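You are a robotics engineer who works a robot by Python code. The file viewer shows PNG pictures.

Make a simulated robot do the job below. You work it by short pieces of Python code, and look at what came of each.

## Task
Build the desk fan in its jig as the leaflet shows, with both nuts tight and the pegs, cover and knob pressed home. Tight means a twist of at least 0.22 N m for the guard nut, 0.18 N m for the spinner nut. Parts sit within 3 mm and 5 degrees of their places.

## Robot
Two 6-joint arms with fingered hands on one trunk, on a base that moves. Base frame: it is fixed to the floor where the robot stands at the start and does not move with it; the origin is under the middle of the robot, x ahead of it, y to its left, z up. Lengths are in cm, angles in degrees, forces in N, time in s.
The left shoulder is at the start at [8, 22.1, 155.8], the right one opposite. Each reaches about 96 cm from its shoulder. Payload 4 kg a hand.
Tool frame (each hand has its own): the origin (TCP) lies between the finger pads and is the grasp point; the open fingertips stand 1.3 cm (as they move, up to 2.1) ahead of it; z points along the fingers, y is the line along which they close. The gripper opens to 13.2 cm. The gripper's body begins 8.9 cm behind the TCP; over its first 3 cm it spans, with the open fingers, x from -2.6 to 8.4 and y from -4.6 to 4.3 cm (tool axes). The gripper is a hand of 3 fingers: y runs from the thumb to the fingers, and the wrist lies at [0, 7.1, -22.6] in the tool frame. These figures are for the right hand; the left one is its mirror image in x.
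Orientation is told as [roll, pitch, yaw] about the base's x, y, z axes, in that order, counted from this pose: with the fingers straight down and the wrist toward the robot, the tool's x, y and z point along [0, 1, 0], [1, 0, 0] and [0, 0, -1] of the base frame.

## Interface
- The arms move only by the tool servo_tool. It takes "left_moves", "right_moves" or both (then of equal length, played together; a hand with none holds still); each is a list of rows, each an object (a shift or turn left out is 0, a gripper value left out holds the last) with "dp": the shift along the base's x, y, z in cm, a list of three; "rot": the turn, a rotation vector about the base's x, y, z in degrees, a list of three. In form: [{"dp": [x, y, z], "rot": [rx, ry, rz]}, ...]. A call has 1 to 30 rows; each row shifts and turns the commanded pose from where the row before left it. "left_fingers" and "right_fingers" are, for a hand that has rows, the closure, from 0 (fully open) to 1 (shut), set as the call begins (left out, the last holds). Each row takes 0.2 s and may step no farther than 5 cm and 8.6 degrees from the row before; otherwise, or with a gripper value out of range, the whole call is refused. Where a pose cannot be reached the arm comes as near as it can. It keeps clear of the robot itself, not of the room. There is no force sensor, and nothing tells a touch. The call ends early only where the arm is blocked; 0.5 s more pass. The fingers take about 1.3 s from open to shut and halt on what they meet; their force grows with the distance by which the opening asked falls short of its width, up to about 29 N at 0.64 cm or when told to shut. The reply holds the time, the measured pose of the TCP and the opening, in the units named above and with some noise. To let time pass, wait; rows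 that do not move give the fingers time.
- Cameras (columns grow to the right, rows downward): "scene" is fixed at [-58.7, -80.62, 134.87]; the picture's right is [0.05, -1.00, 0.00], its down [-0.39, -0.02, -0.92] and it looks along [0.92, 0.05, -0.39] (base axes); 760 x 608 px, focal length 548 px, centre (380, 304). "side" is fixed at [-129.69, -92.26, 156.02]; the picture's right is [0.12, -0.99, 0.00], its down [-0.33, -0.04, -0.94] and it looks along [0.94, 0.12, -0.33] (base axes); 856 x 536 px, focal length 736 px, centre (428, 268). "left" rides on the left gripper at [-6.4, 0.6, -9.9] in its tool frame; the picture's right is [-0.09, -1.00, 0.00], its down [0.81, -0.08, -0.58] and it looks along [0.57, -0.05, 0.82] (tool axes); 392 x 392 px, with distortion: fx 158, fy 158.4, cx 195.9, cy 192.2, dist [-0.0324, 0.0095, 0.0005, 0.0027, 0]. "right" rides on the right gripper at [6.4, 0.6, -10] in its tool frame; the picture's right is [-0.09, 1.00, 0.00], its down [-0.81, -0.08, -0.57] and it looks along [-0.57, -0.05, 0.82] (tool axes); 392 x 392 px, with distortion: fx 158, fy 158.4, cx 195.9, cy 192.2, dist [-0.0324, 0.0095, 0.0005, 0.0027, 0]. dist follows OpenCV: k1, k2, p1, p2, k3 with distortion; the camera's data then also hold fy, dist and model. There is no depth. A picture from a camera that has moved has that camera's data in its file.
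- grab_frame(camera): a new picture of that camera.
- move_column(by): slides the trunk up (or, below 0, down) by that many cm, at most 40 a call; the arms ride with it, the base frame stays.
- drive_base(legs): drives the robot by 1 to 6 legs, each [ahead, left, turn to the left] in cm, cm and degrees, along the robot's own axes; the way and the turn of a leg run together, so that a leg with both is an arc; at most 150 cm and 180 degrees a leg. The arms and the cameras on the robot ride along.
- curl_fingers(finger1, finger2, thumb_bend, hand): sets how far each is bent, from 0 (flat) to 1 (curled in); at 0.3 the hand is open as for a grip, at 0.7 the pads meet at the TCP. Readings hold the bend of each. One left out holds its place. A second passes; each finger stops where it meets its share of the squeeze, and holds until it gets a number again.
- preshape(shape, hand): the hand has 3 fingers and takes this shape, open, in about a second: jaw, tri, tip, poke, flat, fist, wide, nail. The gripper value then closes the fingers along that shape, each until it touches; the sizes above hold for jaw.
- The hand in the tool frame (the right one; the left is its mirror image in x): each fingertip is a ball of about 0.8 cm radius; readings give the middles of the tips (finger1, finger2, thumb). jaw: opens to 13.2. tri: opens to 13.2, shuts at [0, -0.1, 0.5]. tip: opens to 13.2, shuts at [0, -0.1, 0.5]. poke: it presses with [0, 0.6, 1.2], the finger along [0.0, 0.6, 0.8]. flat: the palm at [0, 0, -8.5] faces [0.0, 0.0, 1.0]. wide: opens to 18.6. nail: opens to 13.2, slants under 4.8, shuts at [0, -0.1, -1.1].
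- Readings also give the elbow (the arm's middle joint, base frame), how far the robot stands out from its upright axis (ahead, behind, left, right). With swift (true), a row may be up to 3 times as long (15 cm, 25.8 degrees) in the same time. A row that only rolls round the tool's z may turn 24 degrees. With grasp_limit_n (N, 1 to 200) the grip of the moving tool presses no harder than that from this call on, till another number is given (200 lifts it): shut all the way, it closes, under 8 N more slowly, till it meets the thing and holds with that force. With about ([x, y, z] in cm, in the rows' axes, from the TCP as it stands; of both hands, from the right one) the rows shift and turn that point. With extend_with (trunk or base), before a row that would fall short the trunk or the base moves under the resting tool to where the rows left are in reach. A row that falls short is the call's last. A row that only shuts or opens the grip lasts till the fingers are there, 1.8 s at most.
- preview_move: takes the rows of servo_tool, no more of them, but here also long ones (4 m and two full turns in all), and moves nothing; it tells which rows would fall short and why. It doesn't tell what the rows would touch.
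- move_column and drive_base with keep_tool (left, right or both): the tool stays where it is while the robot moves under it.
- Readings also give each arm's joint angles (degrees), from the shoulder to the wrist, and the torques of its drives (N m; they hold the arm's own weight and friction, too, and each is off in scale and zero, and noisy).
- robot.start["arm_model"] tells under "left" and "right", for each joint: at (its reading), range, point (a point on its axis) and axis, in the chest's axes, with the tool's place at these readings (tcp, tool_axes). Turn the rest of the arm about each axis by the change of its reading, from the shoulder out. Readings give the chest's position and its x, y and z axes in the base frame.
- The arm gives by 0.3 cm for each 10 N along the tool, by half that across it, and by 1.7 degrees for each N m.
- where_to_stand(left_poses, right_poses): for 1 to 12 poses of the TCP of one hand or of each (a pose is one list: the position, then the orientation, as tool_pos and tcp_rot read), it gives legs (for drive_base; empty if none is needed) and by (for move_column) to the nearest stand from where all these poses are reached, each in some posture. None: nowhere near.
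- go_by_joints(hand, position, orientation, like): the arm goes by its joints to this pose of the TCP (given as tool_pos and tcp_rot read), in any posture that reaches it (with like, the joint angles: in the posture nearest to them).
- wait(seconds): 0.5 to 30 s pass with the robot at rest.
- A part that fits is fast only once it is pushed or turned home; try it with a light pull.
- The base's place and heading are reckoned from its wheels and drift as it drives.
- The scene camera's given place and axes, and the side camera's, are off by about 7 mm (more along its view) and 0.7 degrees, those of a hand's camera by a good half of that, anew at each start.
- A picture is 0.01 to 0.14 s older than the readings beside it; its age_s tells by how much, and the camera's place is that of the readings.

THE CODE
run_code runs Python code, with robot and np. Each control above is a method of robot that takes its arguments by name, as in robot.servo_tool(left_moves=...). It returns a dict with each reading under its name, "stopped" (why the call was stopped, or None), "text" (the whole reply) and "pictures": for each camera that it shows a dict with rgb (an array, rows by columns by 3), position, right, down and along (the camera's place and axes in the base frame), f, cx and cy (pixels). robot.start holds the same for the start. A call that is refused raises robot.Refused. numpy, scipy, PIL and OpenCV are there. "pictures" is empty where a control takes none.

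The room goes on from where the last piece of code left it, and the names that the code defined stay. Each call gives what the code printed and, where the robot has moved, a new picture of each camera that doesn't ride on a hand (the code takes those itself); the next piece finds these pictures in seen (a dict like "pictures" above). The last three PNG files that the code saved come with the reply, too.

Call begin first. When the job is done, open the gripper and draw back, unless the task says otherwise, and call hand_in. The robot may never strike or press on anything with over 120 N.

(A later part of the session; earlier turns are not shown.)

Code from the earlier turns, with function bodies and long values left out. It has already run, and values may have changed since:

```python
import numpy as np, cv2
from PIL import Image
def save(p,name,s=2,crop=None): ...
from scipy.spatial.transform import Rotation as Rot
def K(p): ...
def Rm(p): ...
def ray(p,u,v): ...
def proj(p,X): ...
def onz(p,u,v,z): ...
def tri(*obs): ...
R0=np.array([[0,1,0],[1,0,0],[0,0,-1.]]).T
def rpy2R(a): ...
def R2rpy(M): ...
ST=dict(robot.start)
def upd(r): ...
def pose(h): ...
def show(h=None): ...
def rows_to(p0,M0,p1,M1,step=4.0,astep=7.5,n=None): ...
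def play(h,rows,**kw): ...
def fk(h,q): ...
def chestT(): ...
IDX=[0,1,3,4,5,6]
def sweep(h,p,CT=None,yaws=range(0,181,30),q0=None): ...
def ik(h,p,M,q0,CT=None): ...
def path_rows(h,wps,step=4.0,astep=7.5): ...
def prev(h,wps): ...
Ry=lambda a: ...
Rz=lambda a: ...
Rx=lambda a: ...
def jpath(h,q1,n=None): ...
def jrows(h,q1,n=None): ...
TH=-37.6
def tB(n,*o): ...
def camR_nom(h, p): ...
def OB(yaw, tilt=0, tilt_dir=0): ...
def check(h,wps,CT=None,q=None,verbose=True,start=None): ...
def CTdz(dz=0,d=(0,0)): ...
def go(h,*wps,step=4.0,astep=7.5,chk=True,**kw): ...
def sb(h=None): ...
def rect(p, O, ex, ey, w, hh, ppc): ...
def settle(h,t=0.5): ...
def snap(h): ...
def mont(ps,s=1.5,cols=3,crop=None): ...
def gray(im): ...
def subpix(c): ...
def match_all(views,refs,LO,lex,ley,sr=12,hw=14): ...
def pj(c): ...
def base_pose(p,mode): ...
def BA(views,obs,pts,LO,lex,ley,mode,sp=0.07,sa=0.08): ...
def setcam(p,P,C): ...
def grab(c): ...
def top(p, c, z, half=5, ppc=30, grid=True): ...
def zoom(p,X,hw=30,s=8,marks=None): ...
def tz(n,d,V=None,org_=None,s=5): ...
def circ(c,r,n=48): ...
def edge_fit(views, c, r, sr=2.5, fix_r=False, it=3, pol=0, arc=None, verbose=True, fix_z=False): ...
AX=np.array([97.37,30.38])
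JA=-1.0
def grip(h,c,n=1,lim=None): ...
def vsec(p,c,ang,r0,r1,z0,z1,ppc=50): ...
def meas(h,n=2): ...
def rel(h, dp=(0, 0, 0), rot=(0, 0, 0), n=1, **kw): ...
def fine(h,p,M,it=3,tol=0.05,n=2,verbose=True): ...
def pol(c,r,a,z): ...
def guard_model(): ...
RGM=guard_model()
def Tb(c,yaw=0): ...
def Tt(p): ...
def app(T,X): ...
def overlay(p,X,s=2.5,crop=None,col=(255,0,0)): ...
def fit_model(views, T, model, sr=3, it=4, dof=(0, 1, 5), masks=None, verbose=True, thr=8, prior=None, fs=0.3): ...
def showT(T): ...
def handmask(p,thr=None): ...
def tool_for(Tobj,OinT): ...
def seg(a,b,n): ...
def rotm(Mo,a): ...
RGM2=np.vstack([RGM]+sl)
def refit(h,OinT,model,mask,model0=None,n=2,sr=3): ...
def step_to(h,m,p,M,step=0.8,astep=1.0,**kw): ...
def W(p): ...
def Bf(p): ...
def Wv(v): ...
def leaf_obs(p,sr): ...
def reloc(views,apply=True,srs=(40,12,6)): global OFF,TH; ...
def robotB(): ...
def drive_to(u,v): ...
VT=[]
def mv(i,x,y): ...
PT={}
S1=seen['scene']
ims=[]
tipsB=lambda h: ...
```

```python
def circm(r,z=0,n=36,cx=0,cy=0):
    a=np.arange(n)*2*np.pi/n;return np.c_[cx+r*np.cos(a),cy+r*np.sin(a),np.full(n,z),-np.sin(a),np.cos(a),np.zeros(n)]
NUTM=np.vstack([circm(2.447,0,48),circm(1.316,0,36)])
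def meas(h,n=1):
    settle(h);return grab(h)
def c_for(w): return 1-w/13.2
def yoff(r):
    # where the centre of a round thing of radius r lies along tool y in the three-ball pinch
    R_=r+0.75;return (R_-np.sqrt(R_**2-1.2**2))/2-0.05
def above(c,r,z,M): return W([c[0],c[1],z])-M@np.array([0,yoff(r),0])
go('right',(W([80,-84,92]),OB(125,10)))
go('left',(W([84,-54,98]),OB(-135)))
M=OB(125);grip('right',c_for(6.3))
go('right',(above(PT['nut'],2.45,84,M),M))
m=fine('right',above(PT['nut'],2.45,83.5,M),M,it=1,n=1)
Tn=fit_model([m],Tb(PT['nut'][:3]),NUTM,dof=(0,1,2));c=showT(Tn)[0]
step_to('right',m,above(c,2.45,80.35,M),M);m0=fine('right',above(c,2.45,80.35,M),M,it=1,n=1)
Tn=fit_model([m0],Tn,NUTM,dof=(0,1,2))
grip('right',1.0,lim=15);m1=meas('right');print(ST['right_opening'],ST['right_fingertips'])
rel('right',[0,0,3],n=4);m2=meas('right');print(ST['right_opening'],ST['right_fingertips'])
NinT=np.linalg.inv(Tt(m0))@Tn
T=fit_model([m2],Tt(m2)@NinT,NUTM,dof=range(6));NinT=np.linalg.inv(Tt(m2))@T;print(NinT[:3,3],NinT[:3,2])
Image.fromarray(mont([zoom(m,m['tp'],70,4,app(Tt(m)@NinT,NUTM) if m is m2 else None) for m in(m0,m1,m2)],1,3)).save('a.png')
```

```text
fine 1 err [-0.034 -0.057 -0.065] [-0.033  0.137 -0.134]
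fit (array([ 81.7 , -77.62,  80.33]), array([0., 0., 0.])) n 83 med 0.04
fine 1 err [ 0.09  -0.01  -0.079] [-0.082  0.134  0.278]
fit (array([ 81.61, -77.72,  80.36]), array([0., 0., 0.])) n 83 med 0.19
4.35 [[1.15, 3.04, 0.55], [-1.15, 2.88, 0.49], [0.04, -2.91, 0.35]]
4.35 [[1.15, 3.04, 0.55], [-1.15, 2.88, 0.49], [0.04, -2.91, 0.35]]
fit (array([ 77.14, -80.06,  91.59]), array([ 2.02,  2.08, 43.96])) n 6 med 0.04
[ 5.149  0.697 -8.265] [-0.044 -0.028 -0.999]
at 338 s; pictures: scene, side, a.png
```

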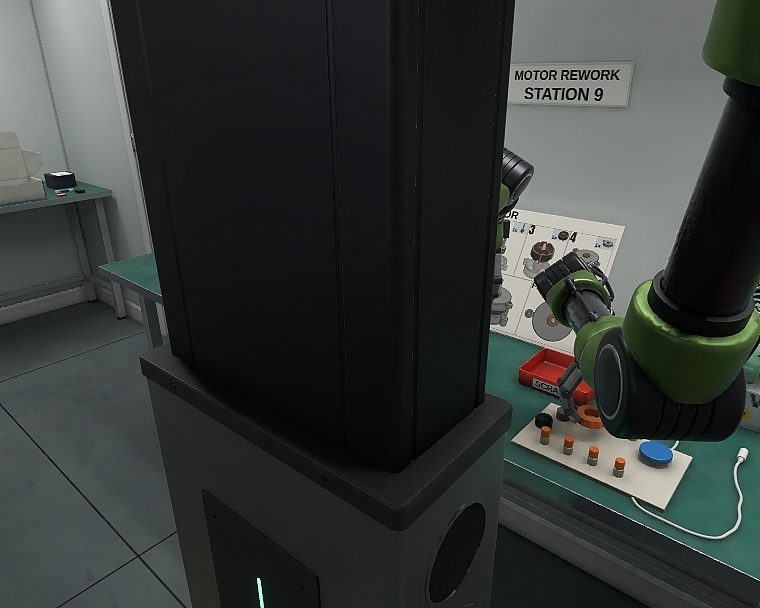

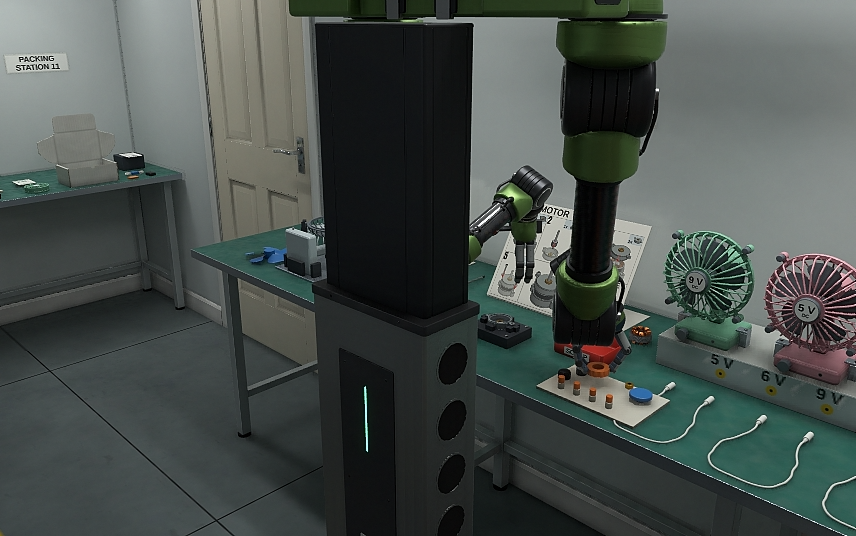

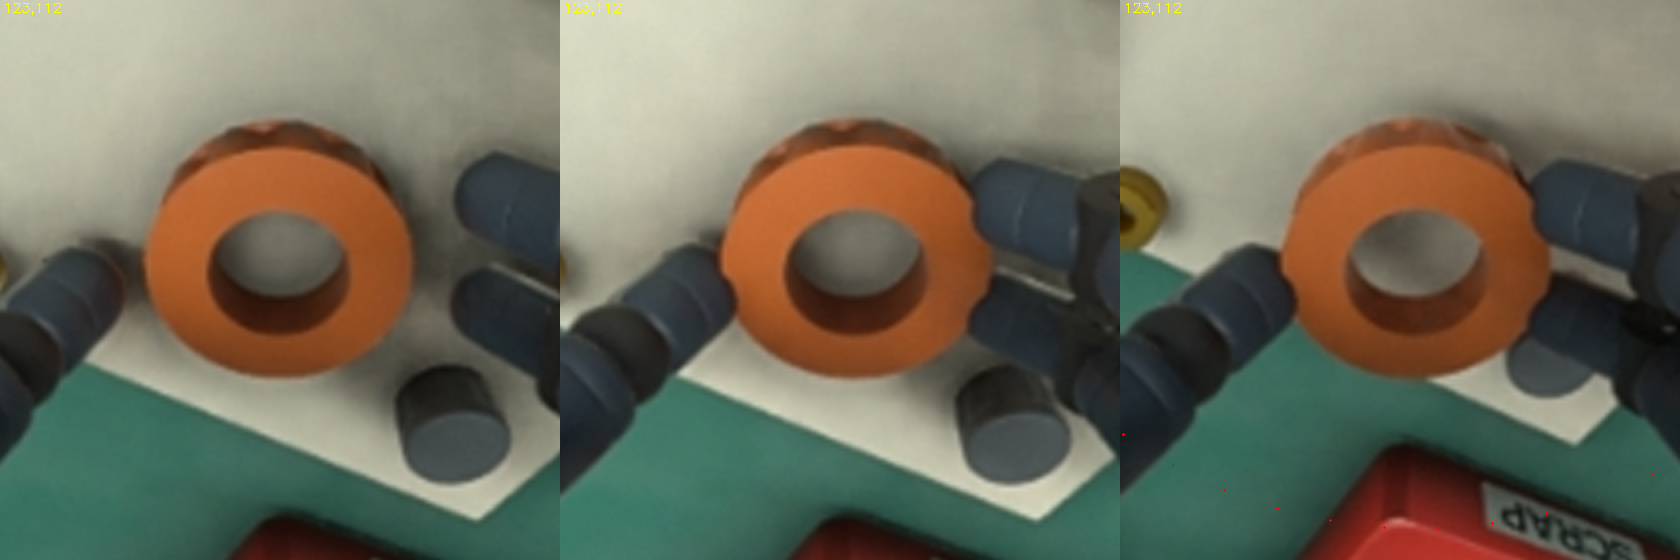

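```python
def shiftT(T,d): T=T.copy();T[:3,3]+=d;return T
NinT=np.linalg.inv(Tt(m0))@Tn;NinT[1,3]+=0.3
T=fit_model([m2],Tt(m2)@NinT,NUTM,dof=(0,1),sr=4);T=fit_model([m2],T,NUTM,dof=(0,1,2,3,4),sr=1.5);NinT=np.linalg.inv(Tt(m2))@T;print(NinT[:3,3],NinT[:3,2])
mN=m2
rel('right',[0,0,6],n=3)
go('right',(W([80,-104,98]),OB(128)))
SPM=np.vstack([circm(0.87,0,24),circm(0.41,0,16)])
M=OB(-178);grip('left',c_for(2.9))
print(check('left',[(above(PT['spacer'],0.87,90,M),M),(above(PT['spacer'],0.87,80.2,M),M)]))
go('left',(above(PT['spacer'],0.87,90,M),M),(above(PT['spacer'],0.87,83,M),M))
m=fine('left',above(PT['spacer'],0.87,82.5,M),M,it=1,n=1)
Ts=fit_model([m],Tb([85.29,-83.25,79.87]),SPM,dof=(0,1))
Image.fromarray(np.hstack([zoom(m,Ts[:3,3],50,8,app(Ts,SPM)),zoom(mN,mN['tp'],50,8,app(Tt(mN)@NinT,NUTM))])).save('a.png')
```

```text
fit (array([ 81.58, -77.46,  83.27]), array([-0.01, -0.03,  0.01])) n 76 med 0.25
fit (array([ 81.55, -77.47,  83.31]), array([-0.67, -0.99,  0.02])) n 76 med 0.22
[0.067 0.31  0.026] [ 0.005  0.021 -1.   ]
[ -40.   14.    0.   85.  -27.  -70. -136.] 0.0 36
[ -40.   16.    0.   67.  -31.  -55. -126.] 0.0 46
(np.float64(4.048629170425714e-13), np.float64(27.22687999714394))
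fine 1 err [-0.076  0.049 -0.079] [ 0.037 -0.013  0.228]
fit (array([ 85.31, -83.4 ,  79.87]), array([0., 0., 0.])) n 40 med 0.19
at 346 s; pictures: scene, side, a.png
```

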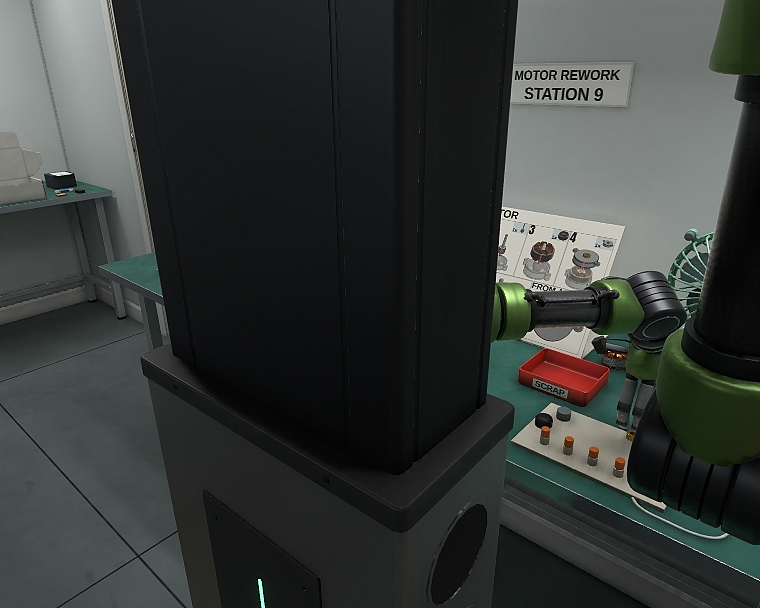

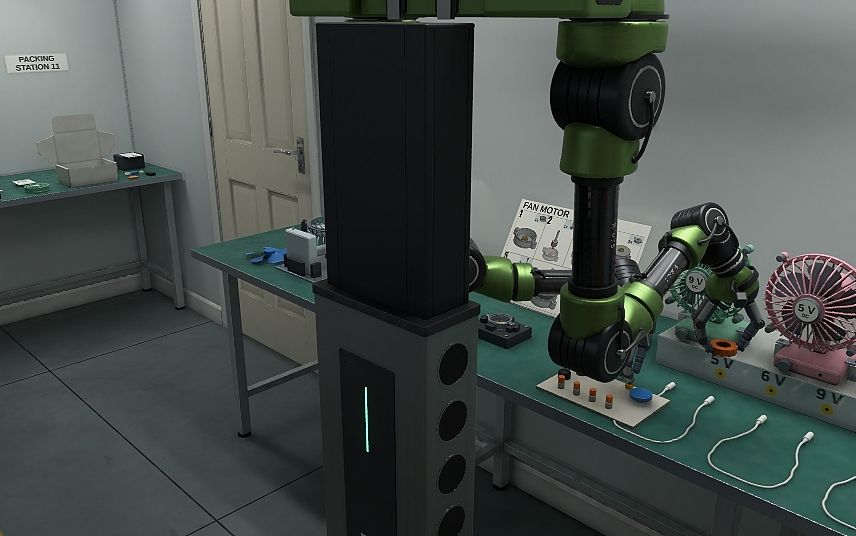

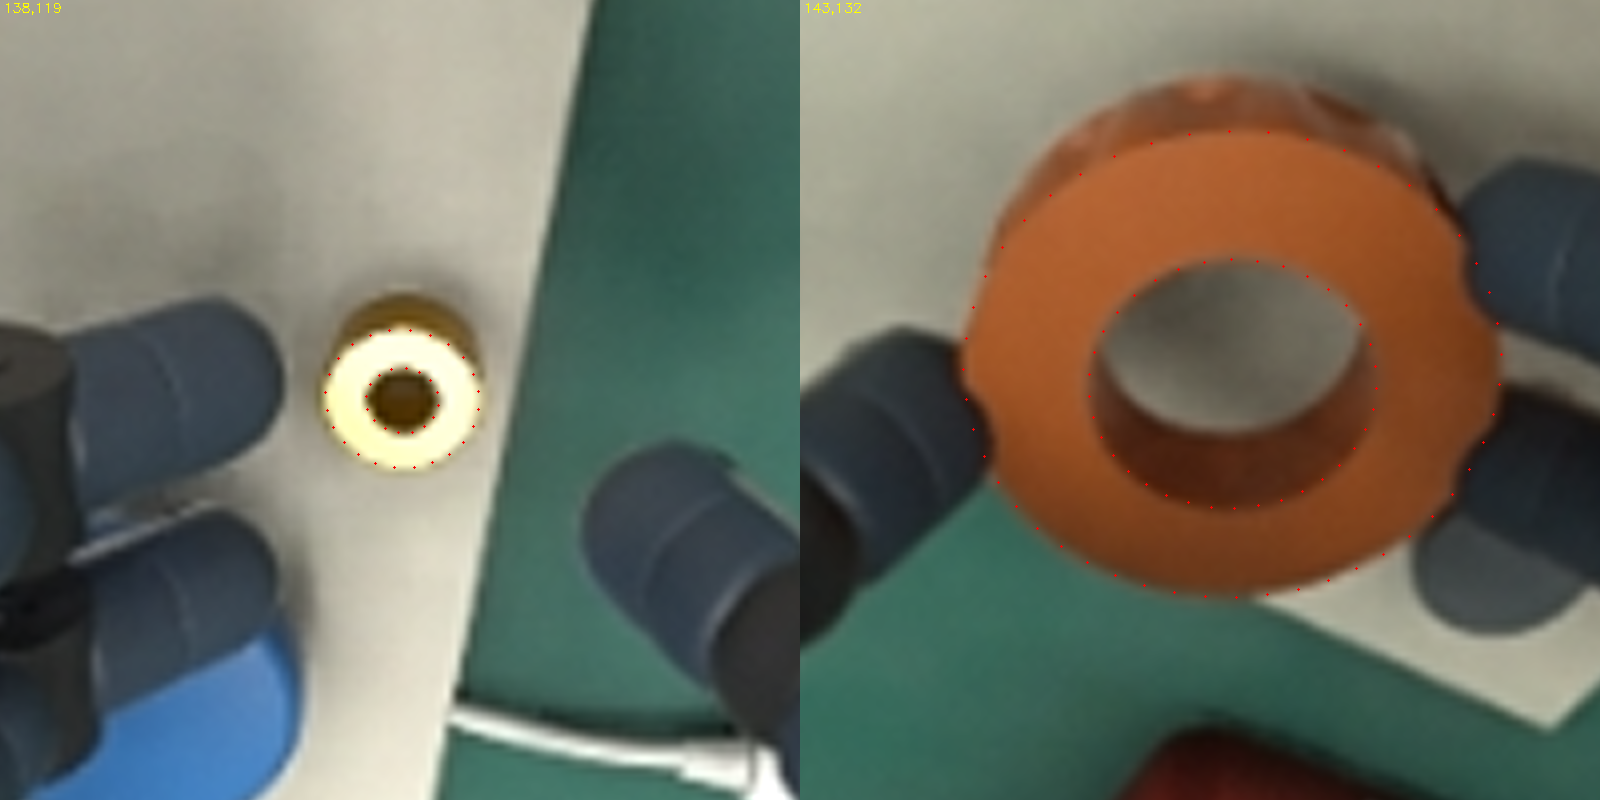

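```python
c=showT(Ts)[0];ms_=[m]
step_to('left',m,above(c,0.87,80.5,M),M);m=fine('left',above(c,0.87,80.5,M),M,it=1,n=1);ms_.append(m)
SPM=np.vstack([circm(0.89,0,24),circm(0.42,0,16)])
Ts=fit_model([m],Ts,SPM,dof=(0,1));T2=fit_model(ms_,Ts,SPM,dof=(0,1,2));T3=fit_model(ms_+VT,Ts,SPM,dof=(0,1,2))
print(tipsB('left'),ST['left_joint torques'])
Image.fromarray(np.hstack([zoom(m,Ts[:3,3],50,8,np.vstack([app(Ts,SPM),app(Ts,circm(0.89,-0.9,24))])),zoom(robot.grab_frame(camera='scene')['pictures']['scene'],Ts[:3,3],33,12)[:792,:792].copy().repeat(1,0)[np.minimum(np.arange(800),791)]])).save('a.png')
```

```text
fine 1 err [-0.041 -0.038  0.082] [-0.09  -0.022 -0.26 ]
fit (array([ 85.39, -83.37,  79.87]), array([0., 0., 0.])) n 40 med 0.36
fit (array([ 85.37, -83.64,  79.42]), array([0., 0., 0.])) n 80 med 0.25
fit (array([ 85.3 , -83.32,  79.9 ]), array([0., 0., 0.])) n 256 med 0.48
[[ 83.248 -82.296  79.954]
 [ 83.421 -84.721  79.894]
 [ 87.931 -83.327  79.966]] [0.29, 15.06, 0.72, 7.08, -0.41, 0.13, 0.1]
at 349 s; pictures: scene, side, a.png
```

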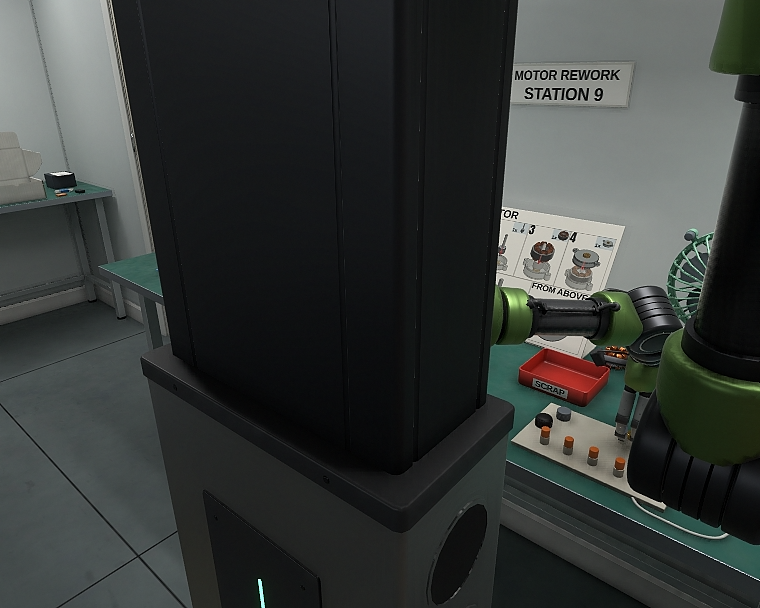

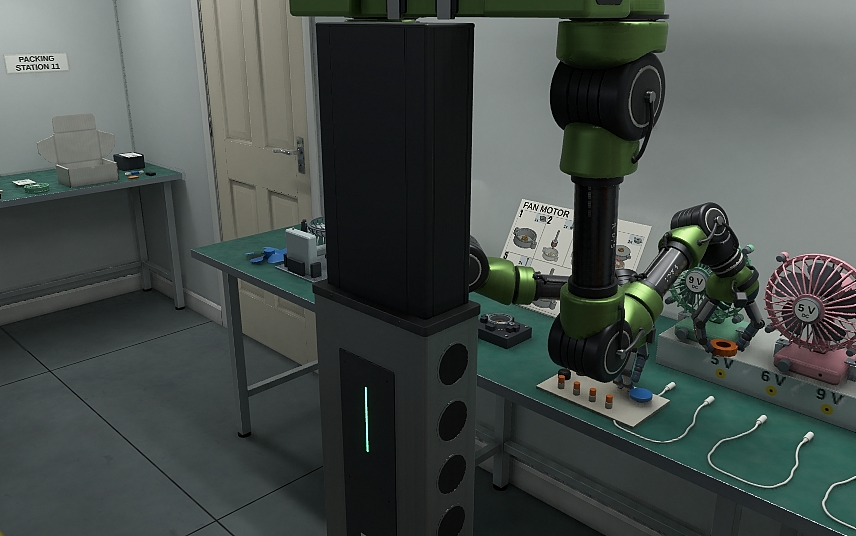

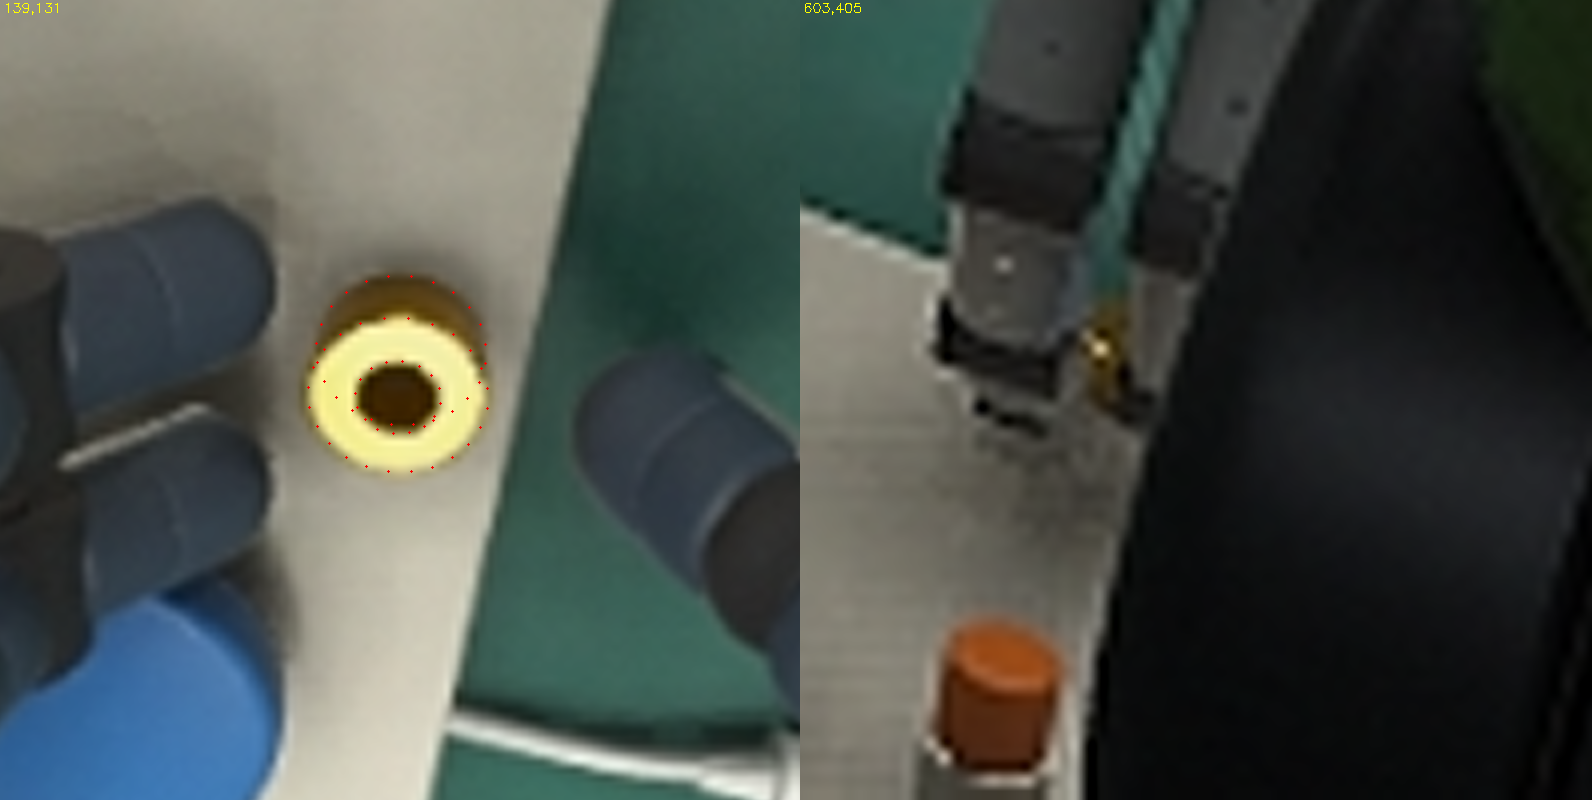

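```python
def jac_force(h,dtau):
    # least-squares force at the TCP from a change of joint torques (N, base axes)
    q=np.array(ST[h+'_joint angles'],float);CT=chestT();T0=CT@fk(h,q);J=[]
    for i in IDX:
        q2=q.copy();q2[i]+=0.1;T1=CT@fk(h,q2);J.append((T1[:3,3]-T0[:3,3])/100/np.radians(0.1))
    J=np.array(J);w=1/np.array([.4,.4,.3,.08,.08,.06])
    return -np.linalg.lstsq(J*w[:,None],np.array(dtau)[IDX]*w,rcond=None)[0]
t0=np.array(ST['left_joint torques'])
for i in range(5):
    rel('left',[0,0,-0.08]);m=meas('left');T=fit_model([m],Ts,SPM,dof=(0,1),verbose=False)
    S=np.linalg.inv(Tt(m))@T
    print(Bf(m['tp']),proj(m,T[:3,3])[0],ST['left_fingertips'],np.array(ST['left_joint torques'])[IDX],jac_force('left',np.array(ST['left_joint torques'])-t0).round(1))
save(zoom(m,T[:3,3],50,8),'a.png',1)
```

```text
[ 85.514 -83.342  80.363] [188.194 181.117] [[-1.21, 2.24, 0.45], [1.22, 2.16, 0.51], [0.0, -2.4, 0.43]] [ 0.58 15.28  6.42 -0.45  0.11  0.11] [-0.5  0.3  1.1]
[ 85.605 -83.345  80.274] [187.621 181.609] [[-1.21, 2.24, 0.45], [1.22, 2.16, 0.51], [0.0, -2.4, 0.43]] [ 0.13 14.33  6.8  -0.41  0.2   0.08] [-0.3  0.4  1.5]
[ 85.62  -83.344  80.224] [187.723 182.011] [[-1.21, 2.24, 0.45], [1.22, 2.16, 0.51], [0.0, -2.4, 0.43]] [ 1.32 14.51  6.16 -0.4   0.2   0.03] [-1.2  0.8  2.9]
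[ 85.638 -83.285  80.247] [187.846 182.233] [[-1.21, 2.24, 0.45], [1.22, 2.16, 0.51], [0.0, -2.4, 0.43]] [ 1.15 13.25  5.1  -0.47 -0.02 -0.05] [-1.6  0.2  4.8]
[ 85.667 -83.289  80.237] [187.685 182.18 ] [[-1.16, 2.27, 0.5], [1.2, 2.27, 0.5], [0.0, -2.4, 0.43]] [ 1.07 12.92  5.04 -0.39  0.19  0.02] [-1.8  1.3  6.4]
at 354 s; pictures: scene, side, a.png
```

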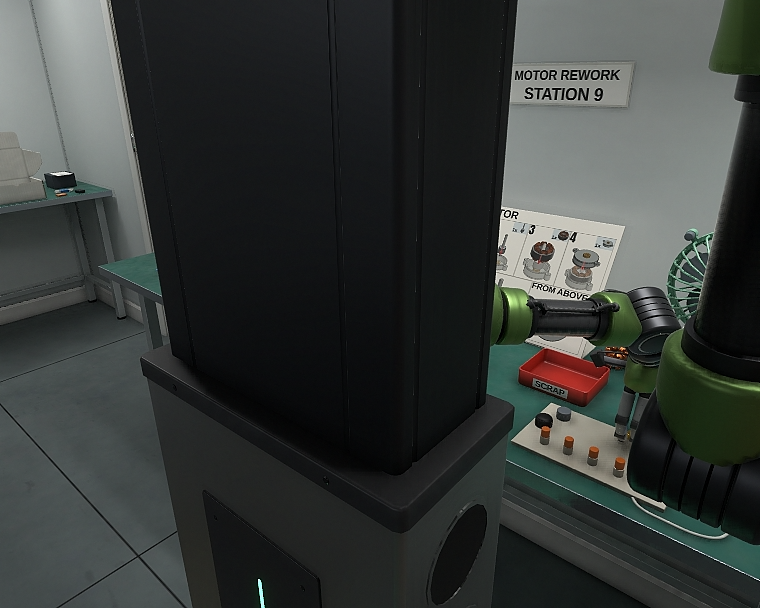

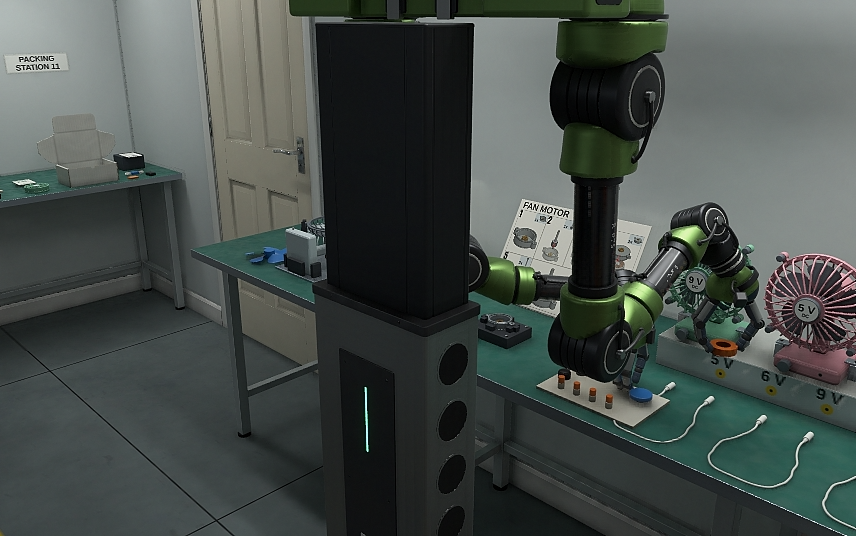

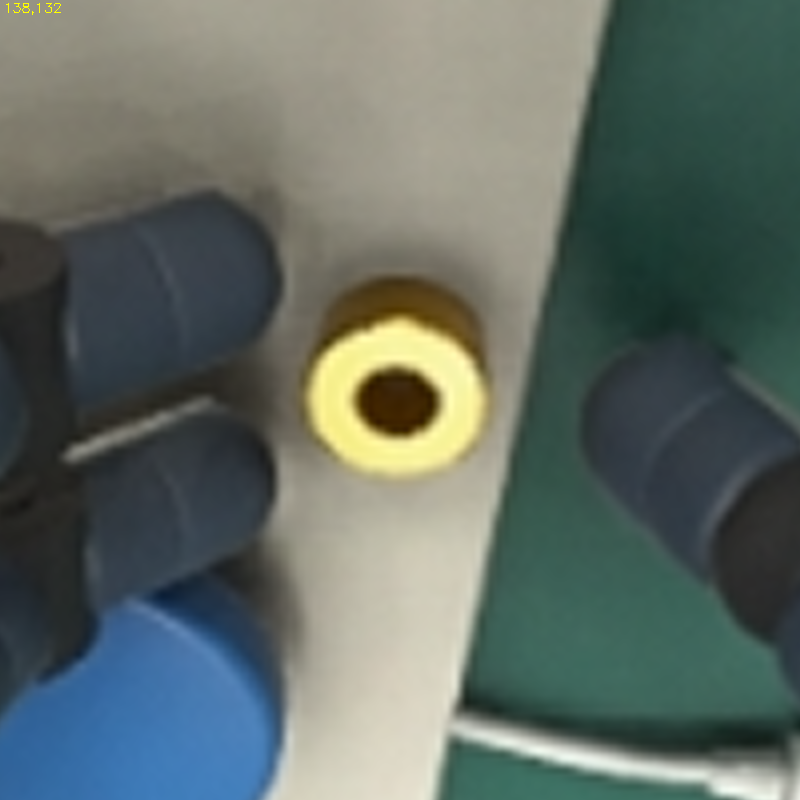

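```python
rel('left',[-0.1,0,0.12],[0,2.5,0]);m0=meas('left');print(jac_force('left',np.array(ST['left_joint torques'])-t0).round(1))
Ts=fit_model([m0],Ts,SPM,dof=(0,1));SinT=np.linalg.inv(Tt(m0))@Ts;print(SinT[:3,3])
grip('left',1.0,lim=6);m1=meas('left');print(ST['left_opening'],ST['left_fingertips'],jac_force('left',np.array(ST['left_joint torques'])-t0).round(1))
rel('left',[0,0,2.4],n=4);m2=meas('left');print(ST['left_opening'],ST['left_fingertips'])
Image.fromarray(mont([zoom(m,m['tp'],35,8,app(Tt(m)@SinT,SPM)) for m in(m0,m1,m2)],1,3)).save('a.png')
```

```text
[-0.5  0.6  0.9]
fit (array([ 85.35, -83.44,  79.87]), array([0., 0., 0.])) n 40 med 0.38
[-0.011  0.059  0.279]
1.01 [[-1.27, 1.33, 0.46], [1.23, 1.25, 0.51], [0.04, -1.29, 0.32]] [-0.3  0.6  1.3]
1.01 [[-1.27, 1.33, 0.46], [1.23, 1.25, 0.51], [0.04, -1.29, 0.32]]
at 359 s; pictures: scene, side, a.png
```

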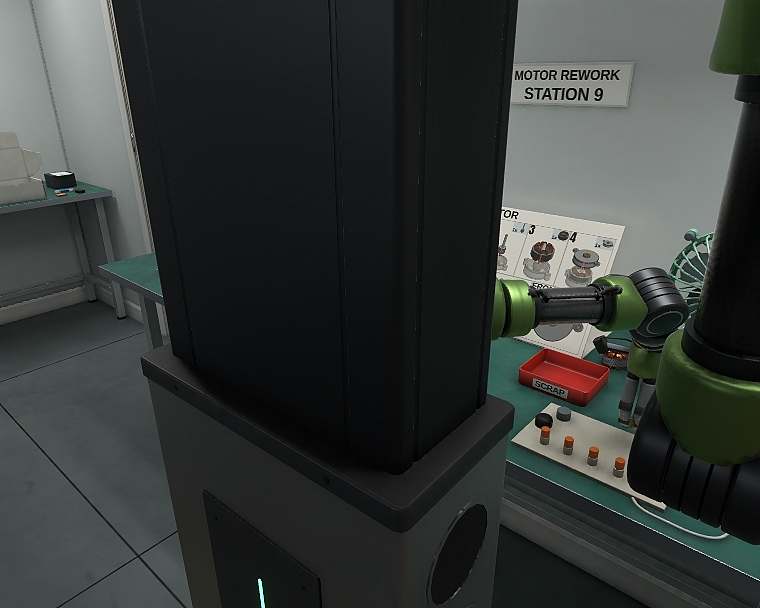

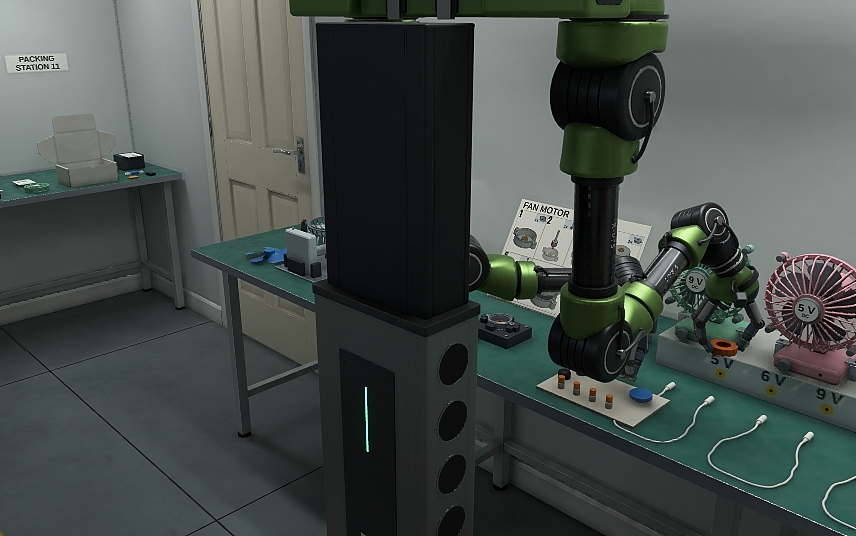

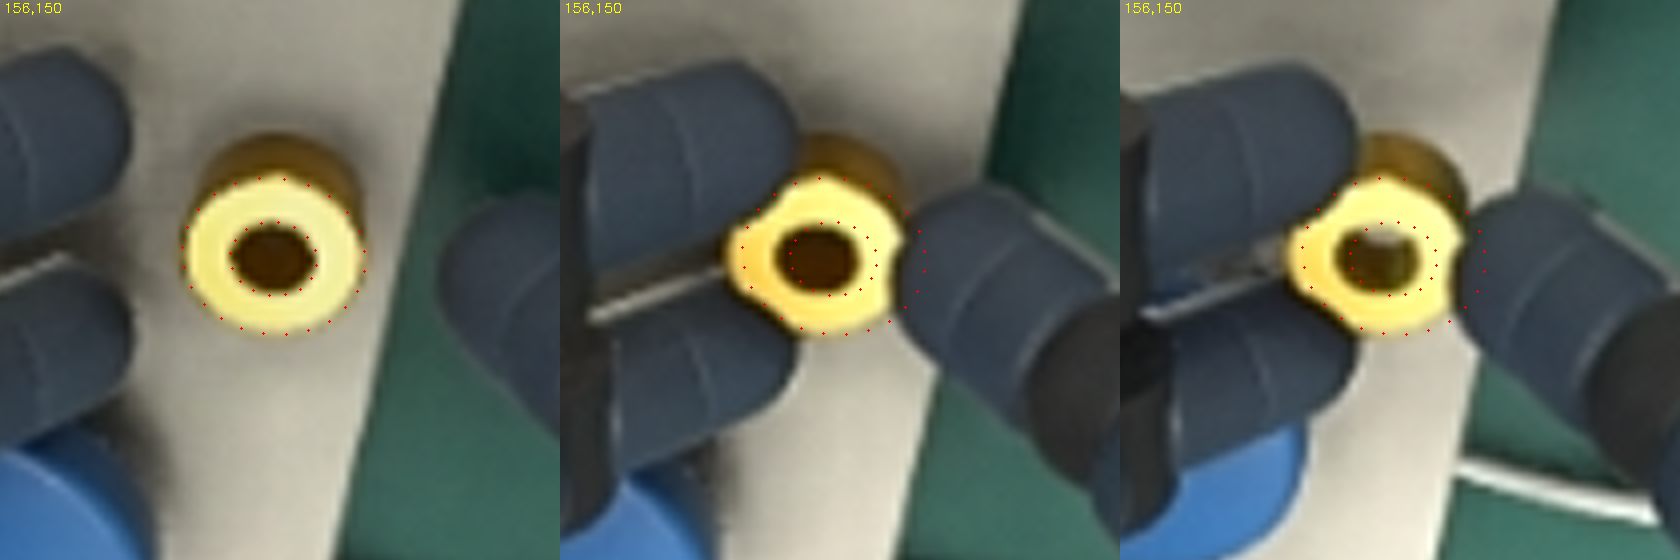

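```python
T=fit_model([m2],Tt(m2)@shiftT(SinT,[0,0.17,0]),circm(0.42,0,16),dof=(0,1),sr=2);SinT=np.linalg.inv(Tt(m2))@T;print(SinT[:3,3])
rel('left',[0,0,7],n=5)
go('left',(W([82,-58,101]),OB(-135)),step=3,astep=5)
go('right',(W([82,-102,102]),OB(128)),step=3)
def CTat(u,v,z):
    T=np.eye(4);T[:3,:3]=Rz(TH);T[:3,3]=W([u+0.3,v,z]);return T
def yawrange(h,p,CT,y0=130,q0=(-10,20,0,80,-38,-90,-120),stp=10,mm=3):
    sg=1 if h=='right' else -1;out=[]
    q,e,m=ik(h,p,OB(sg*y0),q0,CT)
    if e>0.05 or m<mm: return None
    for d in(stp,-stp):
        y=y0;qq=q
        while True:
            q2,e,m=ik(h,p,OB(sg*(y+d)),qq,CT)
            if e>0.05 or m<mm: break
            y+=d;qq=q2
        out.append(sg*y)
    return out
print(ST['chest position'],ST['trunk travel left (down, up)'])
for u,v in((34,42),(38,48),(42,48),(46,50)):
    print(u,v,[(z,yawrange('right',W([*AX,90.5]),CTat(u,v,z)),yawrange('right',W([*AX,96]),CTat(u,v,z))) for z in(146,152,158.5)])
```

```text
fit (array([ 85.12, -83.39,  82.33]), array([-0.01,  0.04,  0.05])) n 16 med 0.15
[0.01  0.217 0.279]
[-18.67, -80.83, 145.83] [-71.1, 12.9]
34 42 [(146, [180, 60], [180, 90]), (152, [180, 70], [180, 60]), (158.5, [180, 110], [180, 80])]
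38 48 [(146, [170, 80], [170, 90]), (152, [170, 50], [170, 70]), (158.5, [170, 70], [170, -160])]
42 48 [(146, [170, 80], [170, 100]), (152, [170, 60], [170, 80]), (158.5, [170, -160], [170, 60])]
46 50 [(146, [170, 90], [170, 100]), (152, [170, 70], [170, 80]), (158.5, [170, 40], [170, 70])]
at 364 s; pictures: scene, side
```

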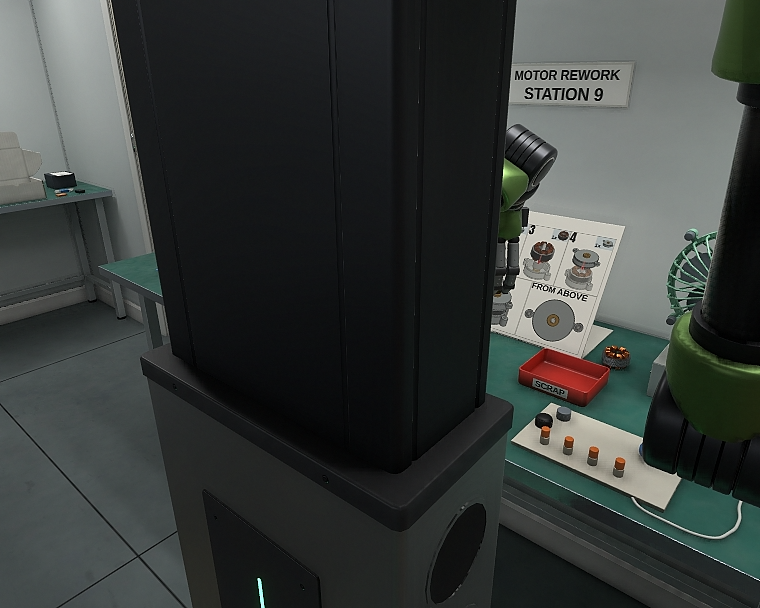

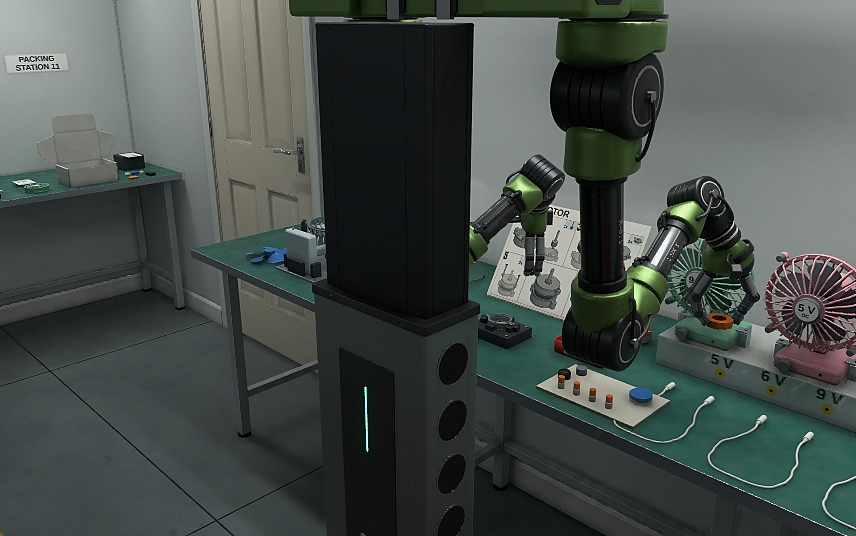

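```python
upd(robot.move_column(by=11.5))
drive_to(34,46);drive_to(42,46)
sb()
M=Rz(TH)@Rz(125)@R0
go('right',(W([94,26,105]),OB(125)),step=3)
mr=meas('right');reloc([mr])
go('right',(W([96,29,101]),OB(105)),step=3)
mr2=meas('right');reloc([mr,mr2]);print(robotB())
fit_model([mr,mr2],Tb([*AX,92.06],JA),RGM2,sr=3,dof=(0,1,2,5))
Image.fromarray(mont([overlay(m,app(Tb([*AX,92.06],JA),RGM),2) for m in(mr,mr2)],1,2)).save('a.png')
```

```text
(array([34.233, 45.674]), 0.10000000000000142)
(array([41.741, 45.89 ]), -0.10000000000000142)
left t 375.0 B [ 89.166  62.861 112.82 ] rpy [  -0.1    0.3 -135.5] open 0.98 q [ -16.3    2.   120.7  -35.   -98.7 -132. ]
right t 375.0 B [ 88.904  18.95  113.48 ] rpy [ -0.1  -0.1 127.4] open 4.26 q [  -1.4    1.3  123.   -31.4  -96.9 -137.8]
reloc n [61] med 0.04 axis shift [-0.252 -1.589 -0.083] dTH -0.91
reloc n [60, 74] med 0.16 axis shift [-0.055  0.021  0.103] dTH -0.03
(array([41.821, 46.549]), np.float64(0.8389815597082659))
fit (array([97.39, 30.39, 91.98]), array([ 0.  ,  0.  , -0.76])) n 618 med 0.25
at 379 s; pictures: scene, side, a.png
```

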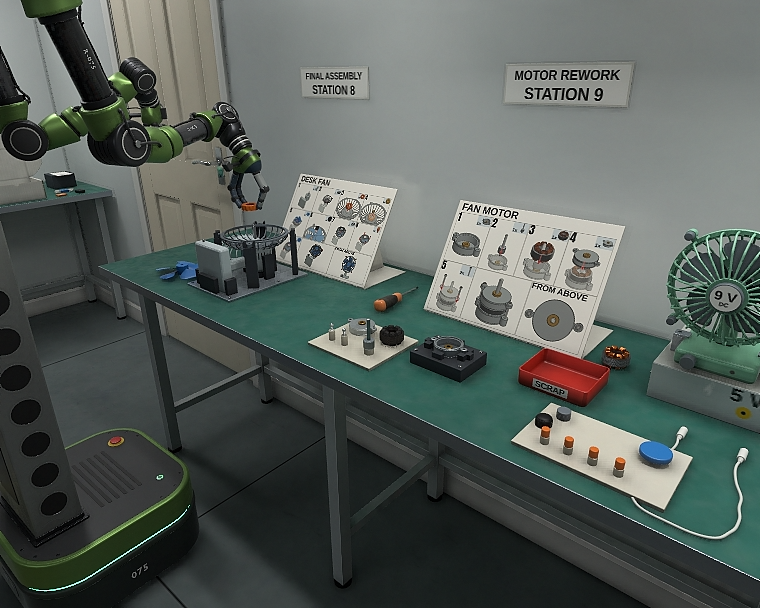

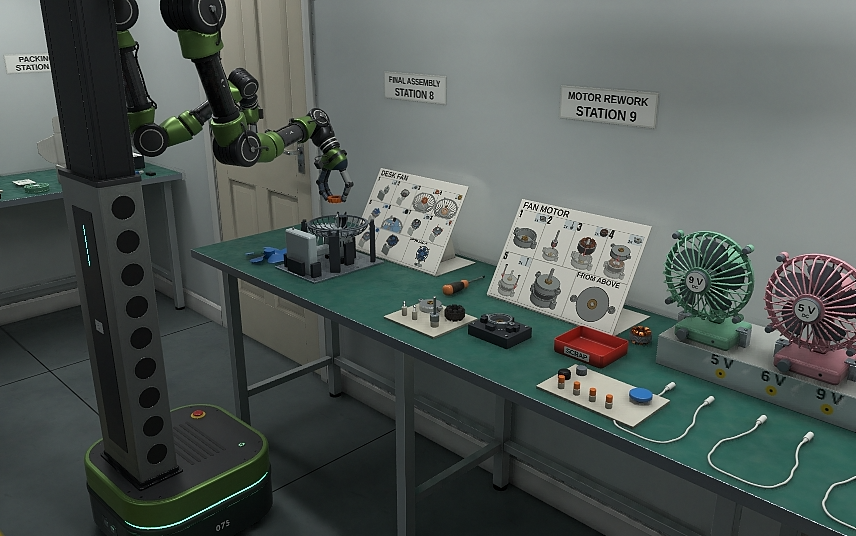

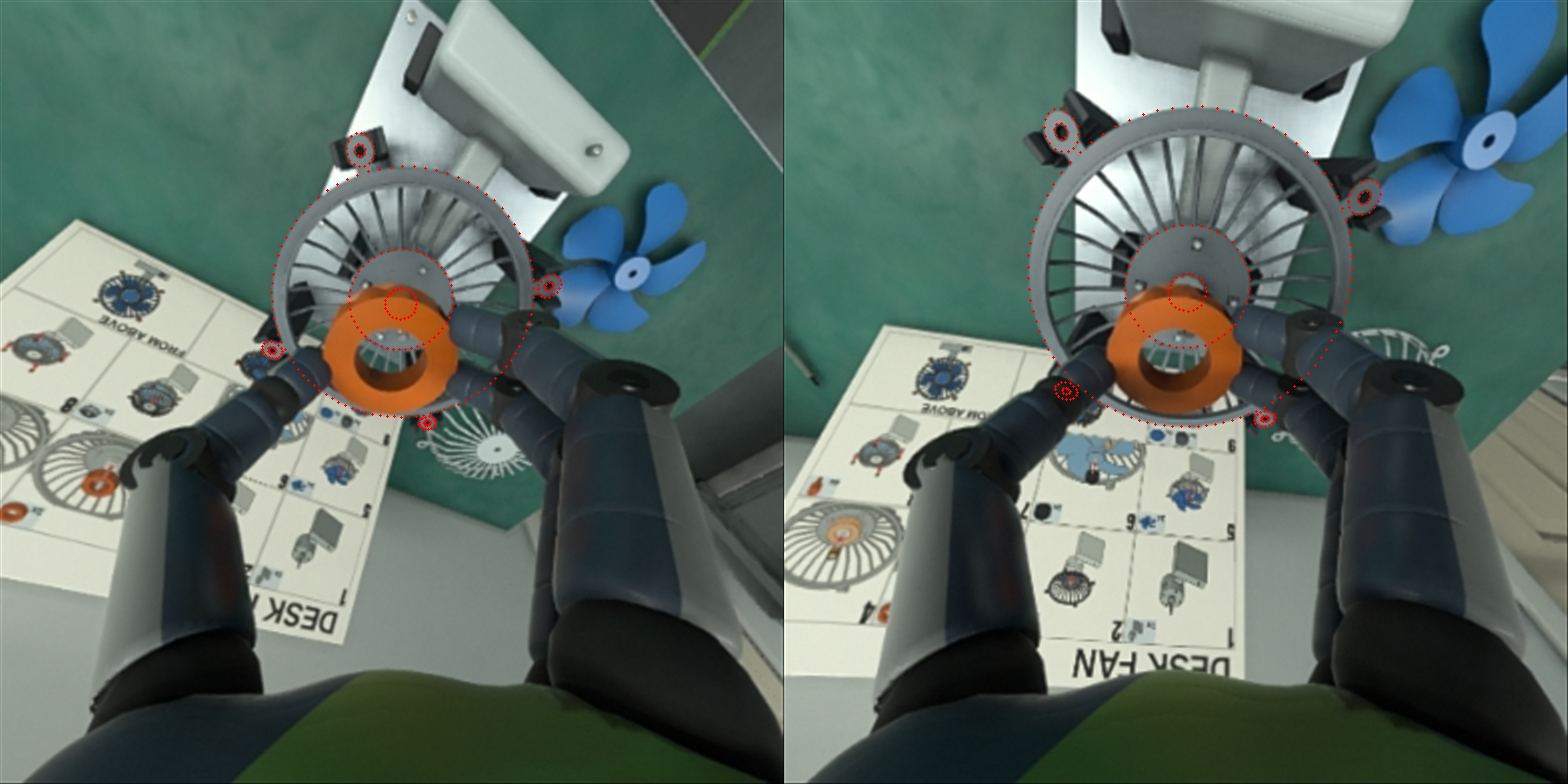

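```python
ZRG=91.98
def fmask(h,p,extra=()):
    # fingers and palm, from the fingertip readings
    mk=np.zeros((392,392),np.uint8);mk[335:]=1
    cam=dict(p);T=Tt(p)
    for i,t in enumerate(ST[h+'_fingertips']):
        t=np.array(t);sg=np.sign(t[1]) if i<2 else -1;sg=1 if i<2 else -1
        kn=np.array([t[0],sg*max(abs(t[1])*0.35+3.6,abs(t[1])-0.8),-4.2]);bs=np.array([t[0],sg*2.9,-8.3]);mid=np.array([t[0],(t[1]*0.45+kn[1]*0.55)+sg*0.35,-1.3])
        for a,b,r0,r1 in((t,mid,1.0,1.2),(mid,kn,1.2,1.45),(kn,bs,1.45,1.5)):
            for s in np.linspace(0,1,8):
                X=app(T,(a+(b-a)*s)[None])[0];d=(X-p['position'])@p['along'];u,v=proj(p,X)[0]
                if d>0.5: cv2.circle(mk,(int(u),int(v)),int(158*(r0+(r1-r0)*s)/d*1.05)+2,1,-1)
    for X in extra:
        cv2.fillConvexPoly(mk,cv2.convexHull(proj(p,X).astype(np.int32)),1);
    return cv2.dilate(mk,np.ones((5,5),np.uint8))>0
def cyl(T,r,z0,z1): return np.vstack([app(T,circm(r,z0)),app(T,circm(r,z1))])
def axis_in(m,h,extra=(),verbose=False):
    T=fit_model([m],Tb([*AX,ZRG],-0.76),RGM2,sr=2.5,dof=(0,1,2,5),masks=[fmask(h,m,extra)],verbose=verbose);return T
def upright(pos,yawtool,OinT):
    # tool pose that puts the held thing upright at pos (base frame) with the tool at about this yaw
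    M=OB(yawtool);a=M@OinT[:3,2];ax=np.cross(a,[0,0,1.]);Q=Rot.from_rotvec(ax/max(np.linalg.norm(ax),1e-9)*np.arcsin(np.linalg.norm(ax))).as_matrix()
    M=Q@M;return pos-M@OinT[:3,3],M
T=fit_model([mr2],Tt(mr2)@NinT,NUTM,dof=(0,1,2),sr=2);print((np.linalg.inv(Tt(mr2))@T)[:3,3],NinT[:3,3])
NinT[:3,:3]=(np.linalg.inv(Tt(mN))@Tb([0,0,0]))[:3,:3];print(NinT[:3,2])
go('right',upright(W([*AX,98.5]),165,NinT),step=2)
for z in(97,92.3):
    m=meas('right');Tn=fit_model([m],Tt(m)@NinT,NUTM,dof=(0,1),sr=2,verbose=False);NinT=np.linalg.inv(Tt(m))@Tn
    Ta=axis_in(m,'right',[cyl(Tn,2.6,0,-1.4)]);print('nut',showT(Tn),'guard',showT(Ta))
    step_to('right',m,*upright(Ta[:3,3]+[0,0,z-ZRG],165,NinT),step=1)
m=meas('right');Tn=fit_model([m],Tt(m)@NinT,NUTM,dof=(0,1),sr=2,verbose=False);Ta=axis_in(m,'right',[cyl(Tn,2.6,0,-1.4)]);print('nut',showT(Tn),'guard',showT(Ta));sb('right')
mm=dict(m);mm['rgb']=m['rgb'].copy();mm['rgb'][fmask('right',m,[cyl(Tn,2.6,0,-1.4)])]//=2
Image.fromarray(np.hstack([overlay(mm,app(Ta,RGM2),2),zoom(m,Tn[:3,3],49,8,app(Ta,circm(1.2,90.2-ZRG)))])).save('a.png')
```

```text
fit (array([ 95.82,  29.24, 101.06]), array([ -0.88,  -0.87, -19.71])) n 72 med 0.22
[ 0.114  0.167 -0.044] [0.067 0.31  0.026]
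[-0.003  0.001 -1.   ]
nut (array([97.52, 30.35, 98.62]), array([ 0.34,  0.03, 39.47])) guard (array([97.34, 30.47, 92.12]), array([ 0.  ,  0.  , -0.67]))
nut (array([97.4 , 30.45, 97.02]), array([-0.12,  0.01, 39.41])) guard (array([97.41, 30.45, 92.02]), array([ 0.  ,  0.  , -0.72]))
nut (array([97.49, 30.42, 92.3 ]), array([-0.16, -0.06, 39.39])) guard (array([97.46, 30.37, 92.04]), array([ 0.  ,  0.  , -0.81]))
right t 385.7 B [97.607 30.412 92.309] rpy [ -0.1     0.    165.039] open 4.28 q [ -10.1    5.2   82.2  -20.8  -51.9 -146.6]
at 386 s; pictures: scene, side, a.png
```

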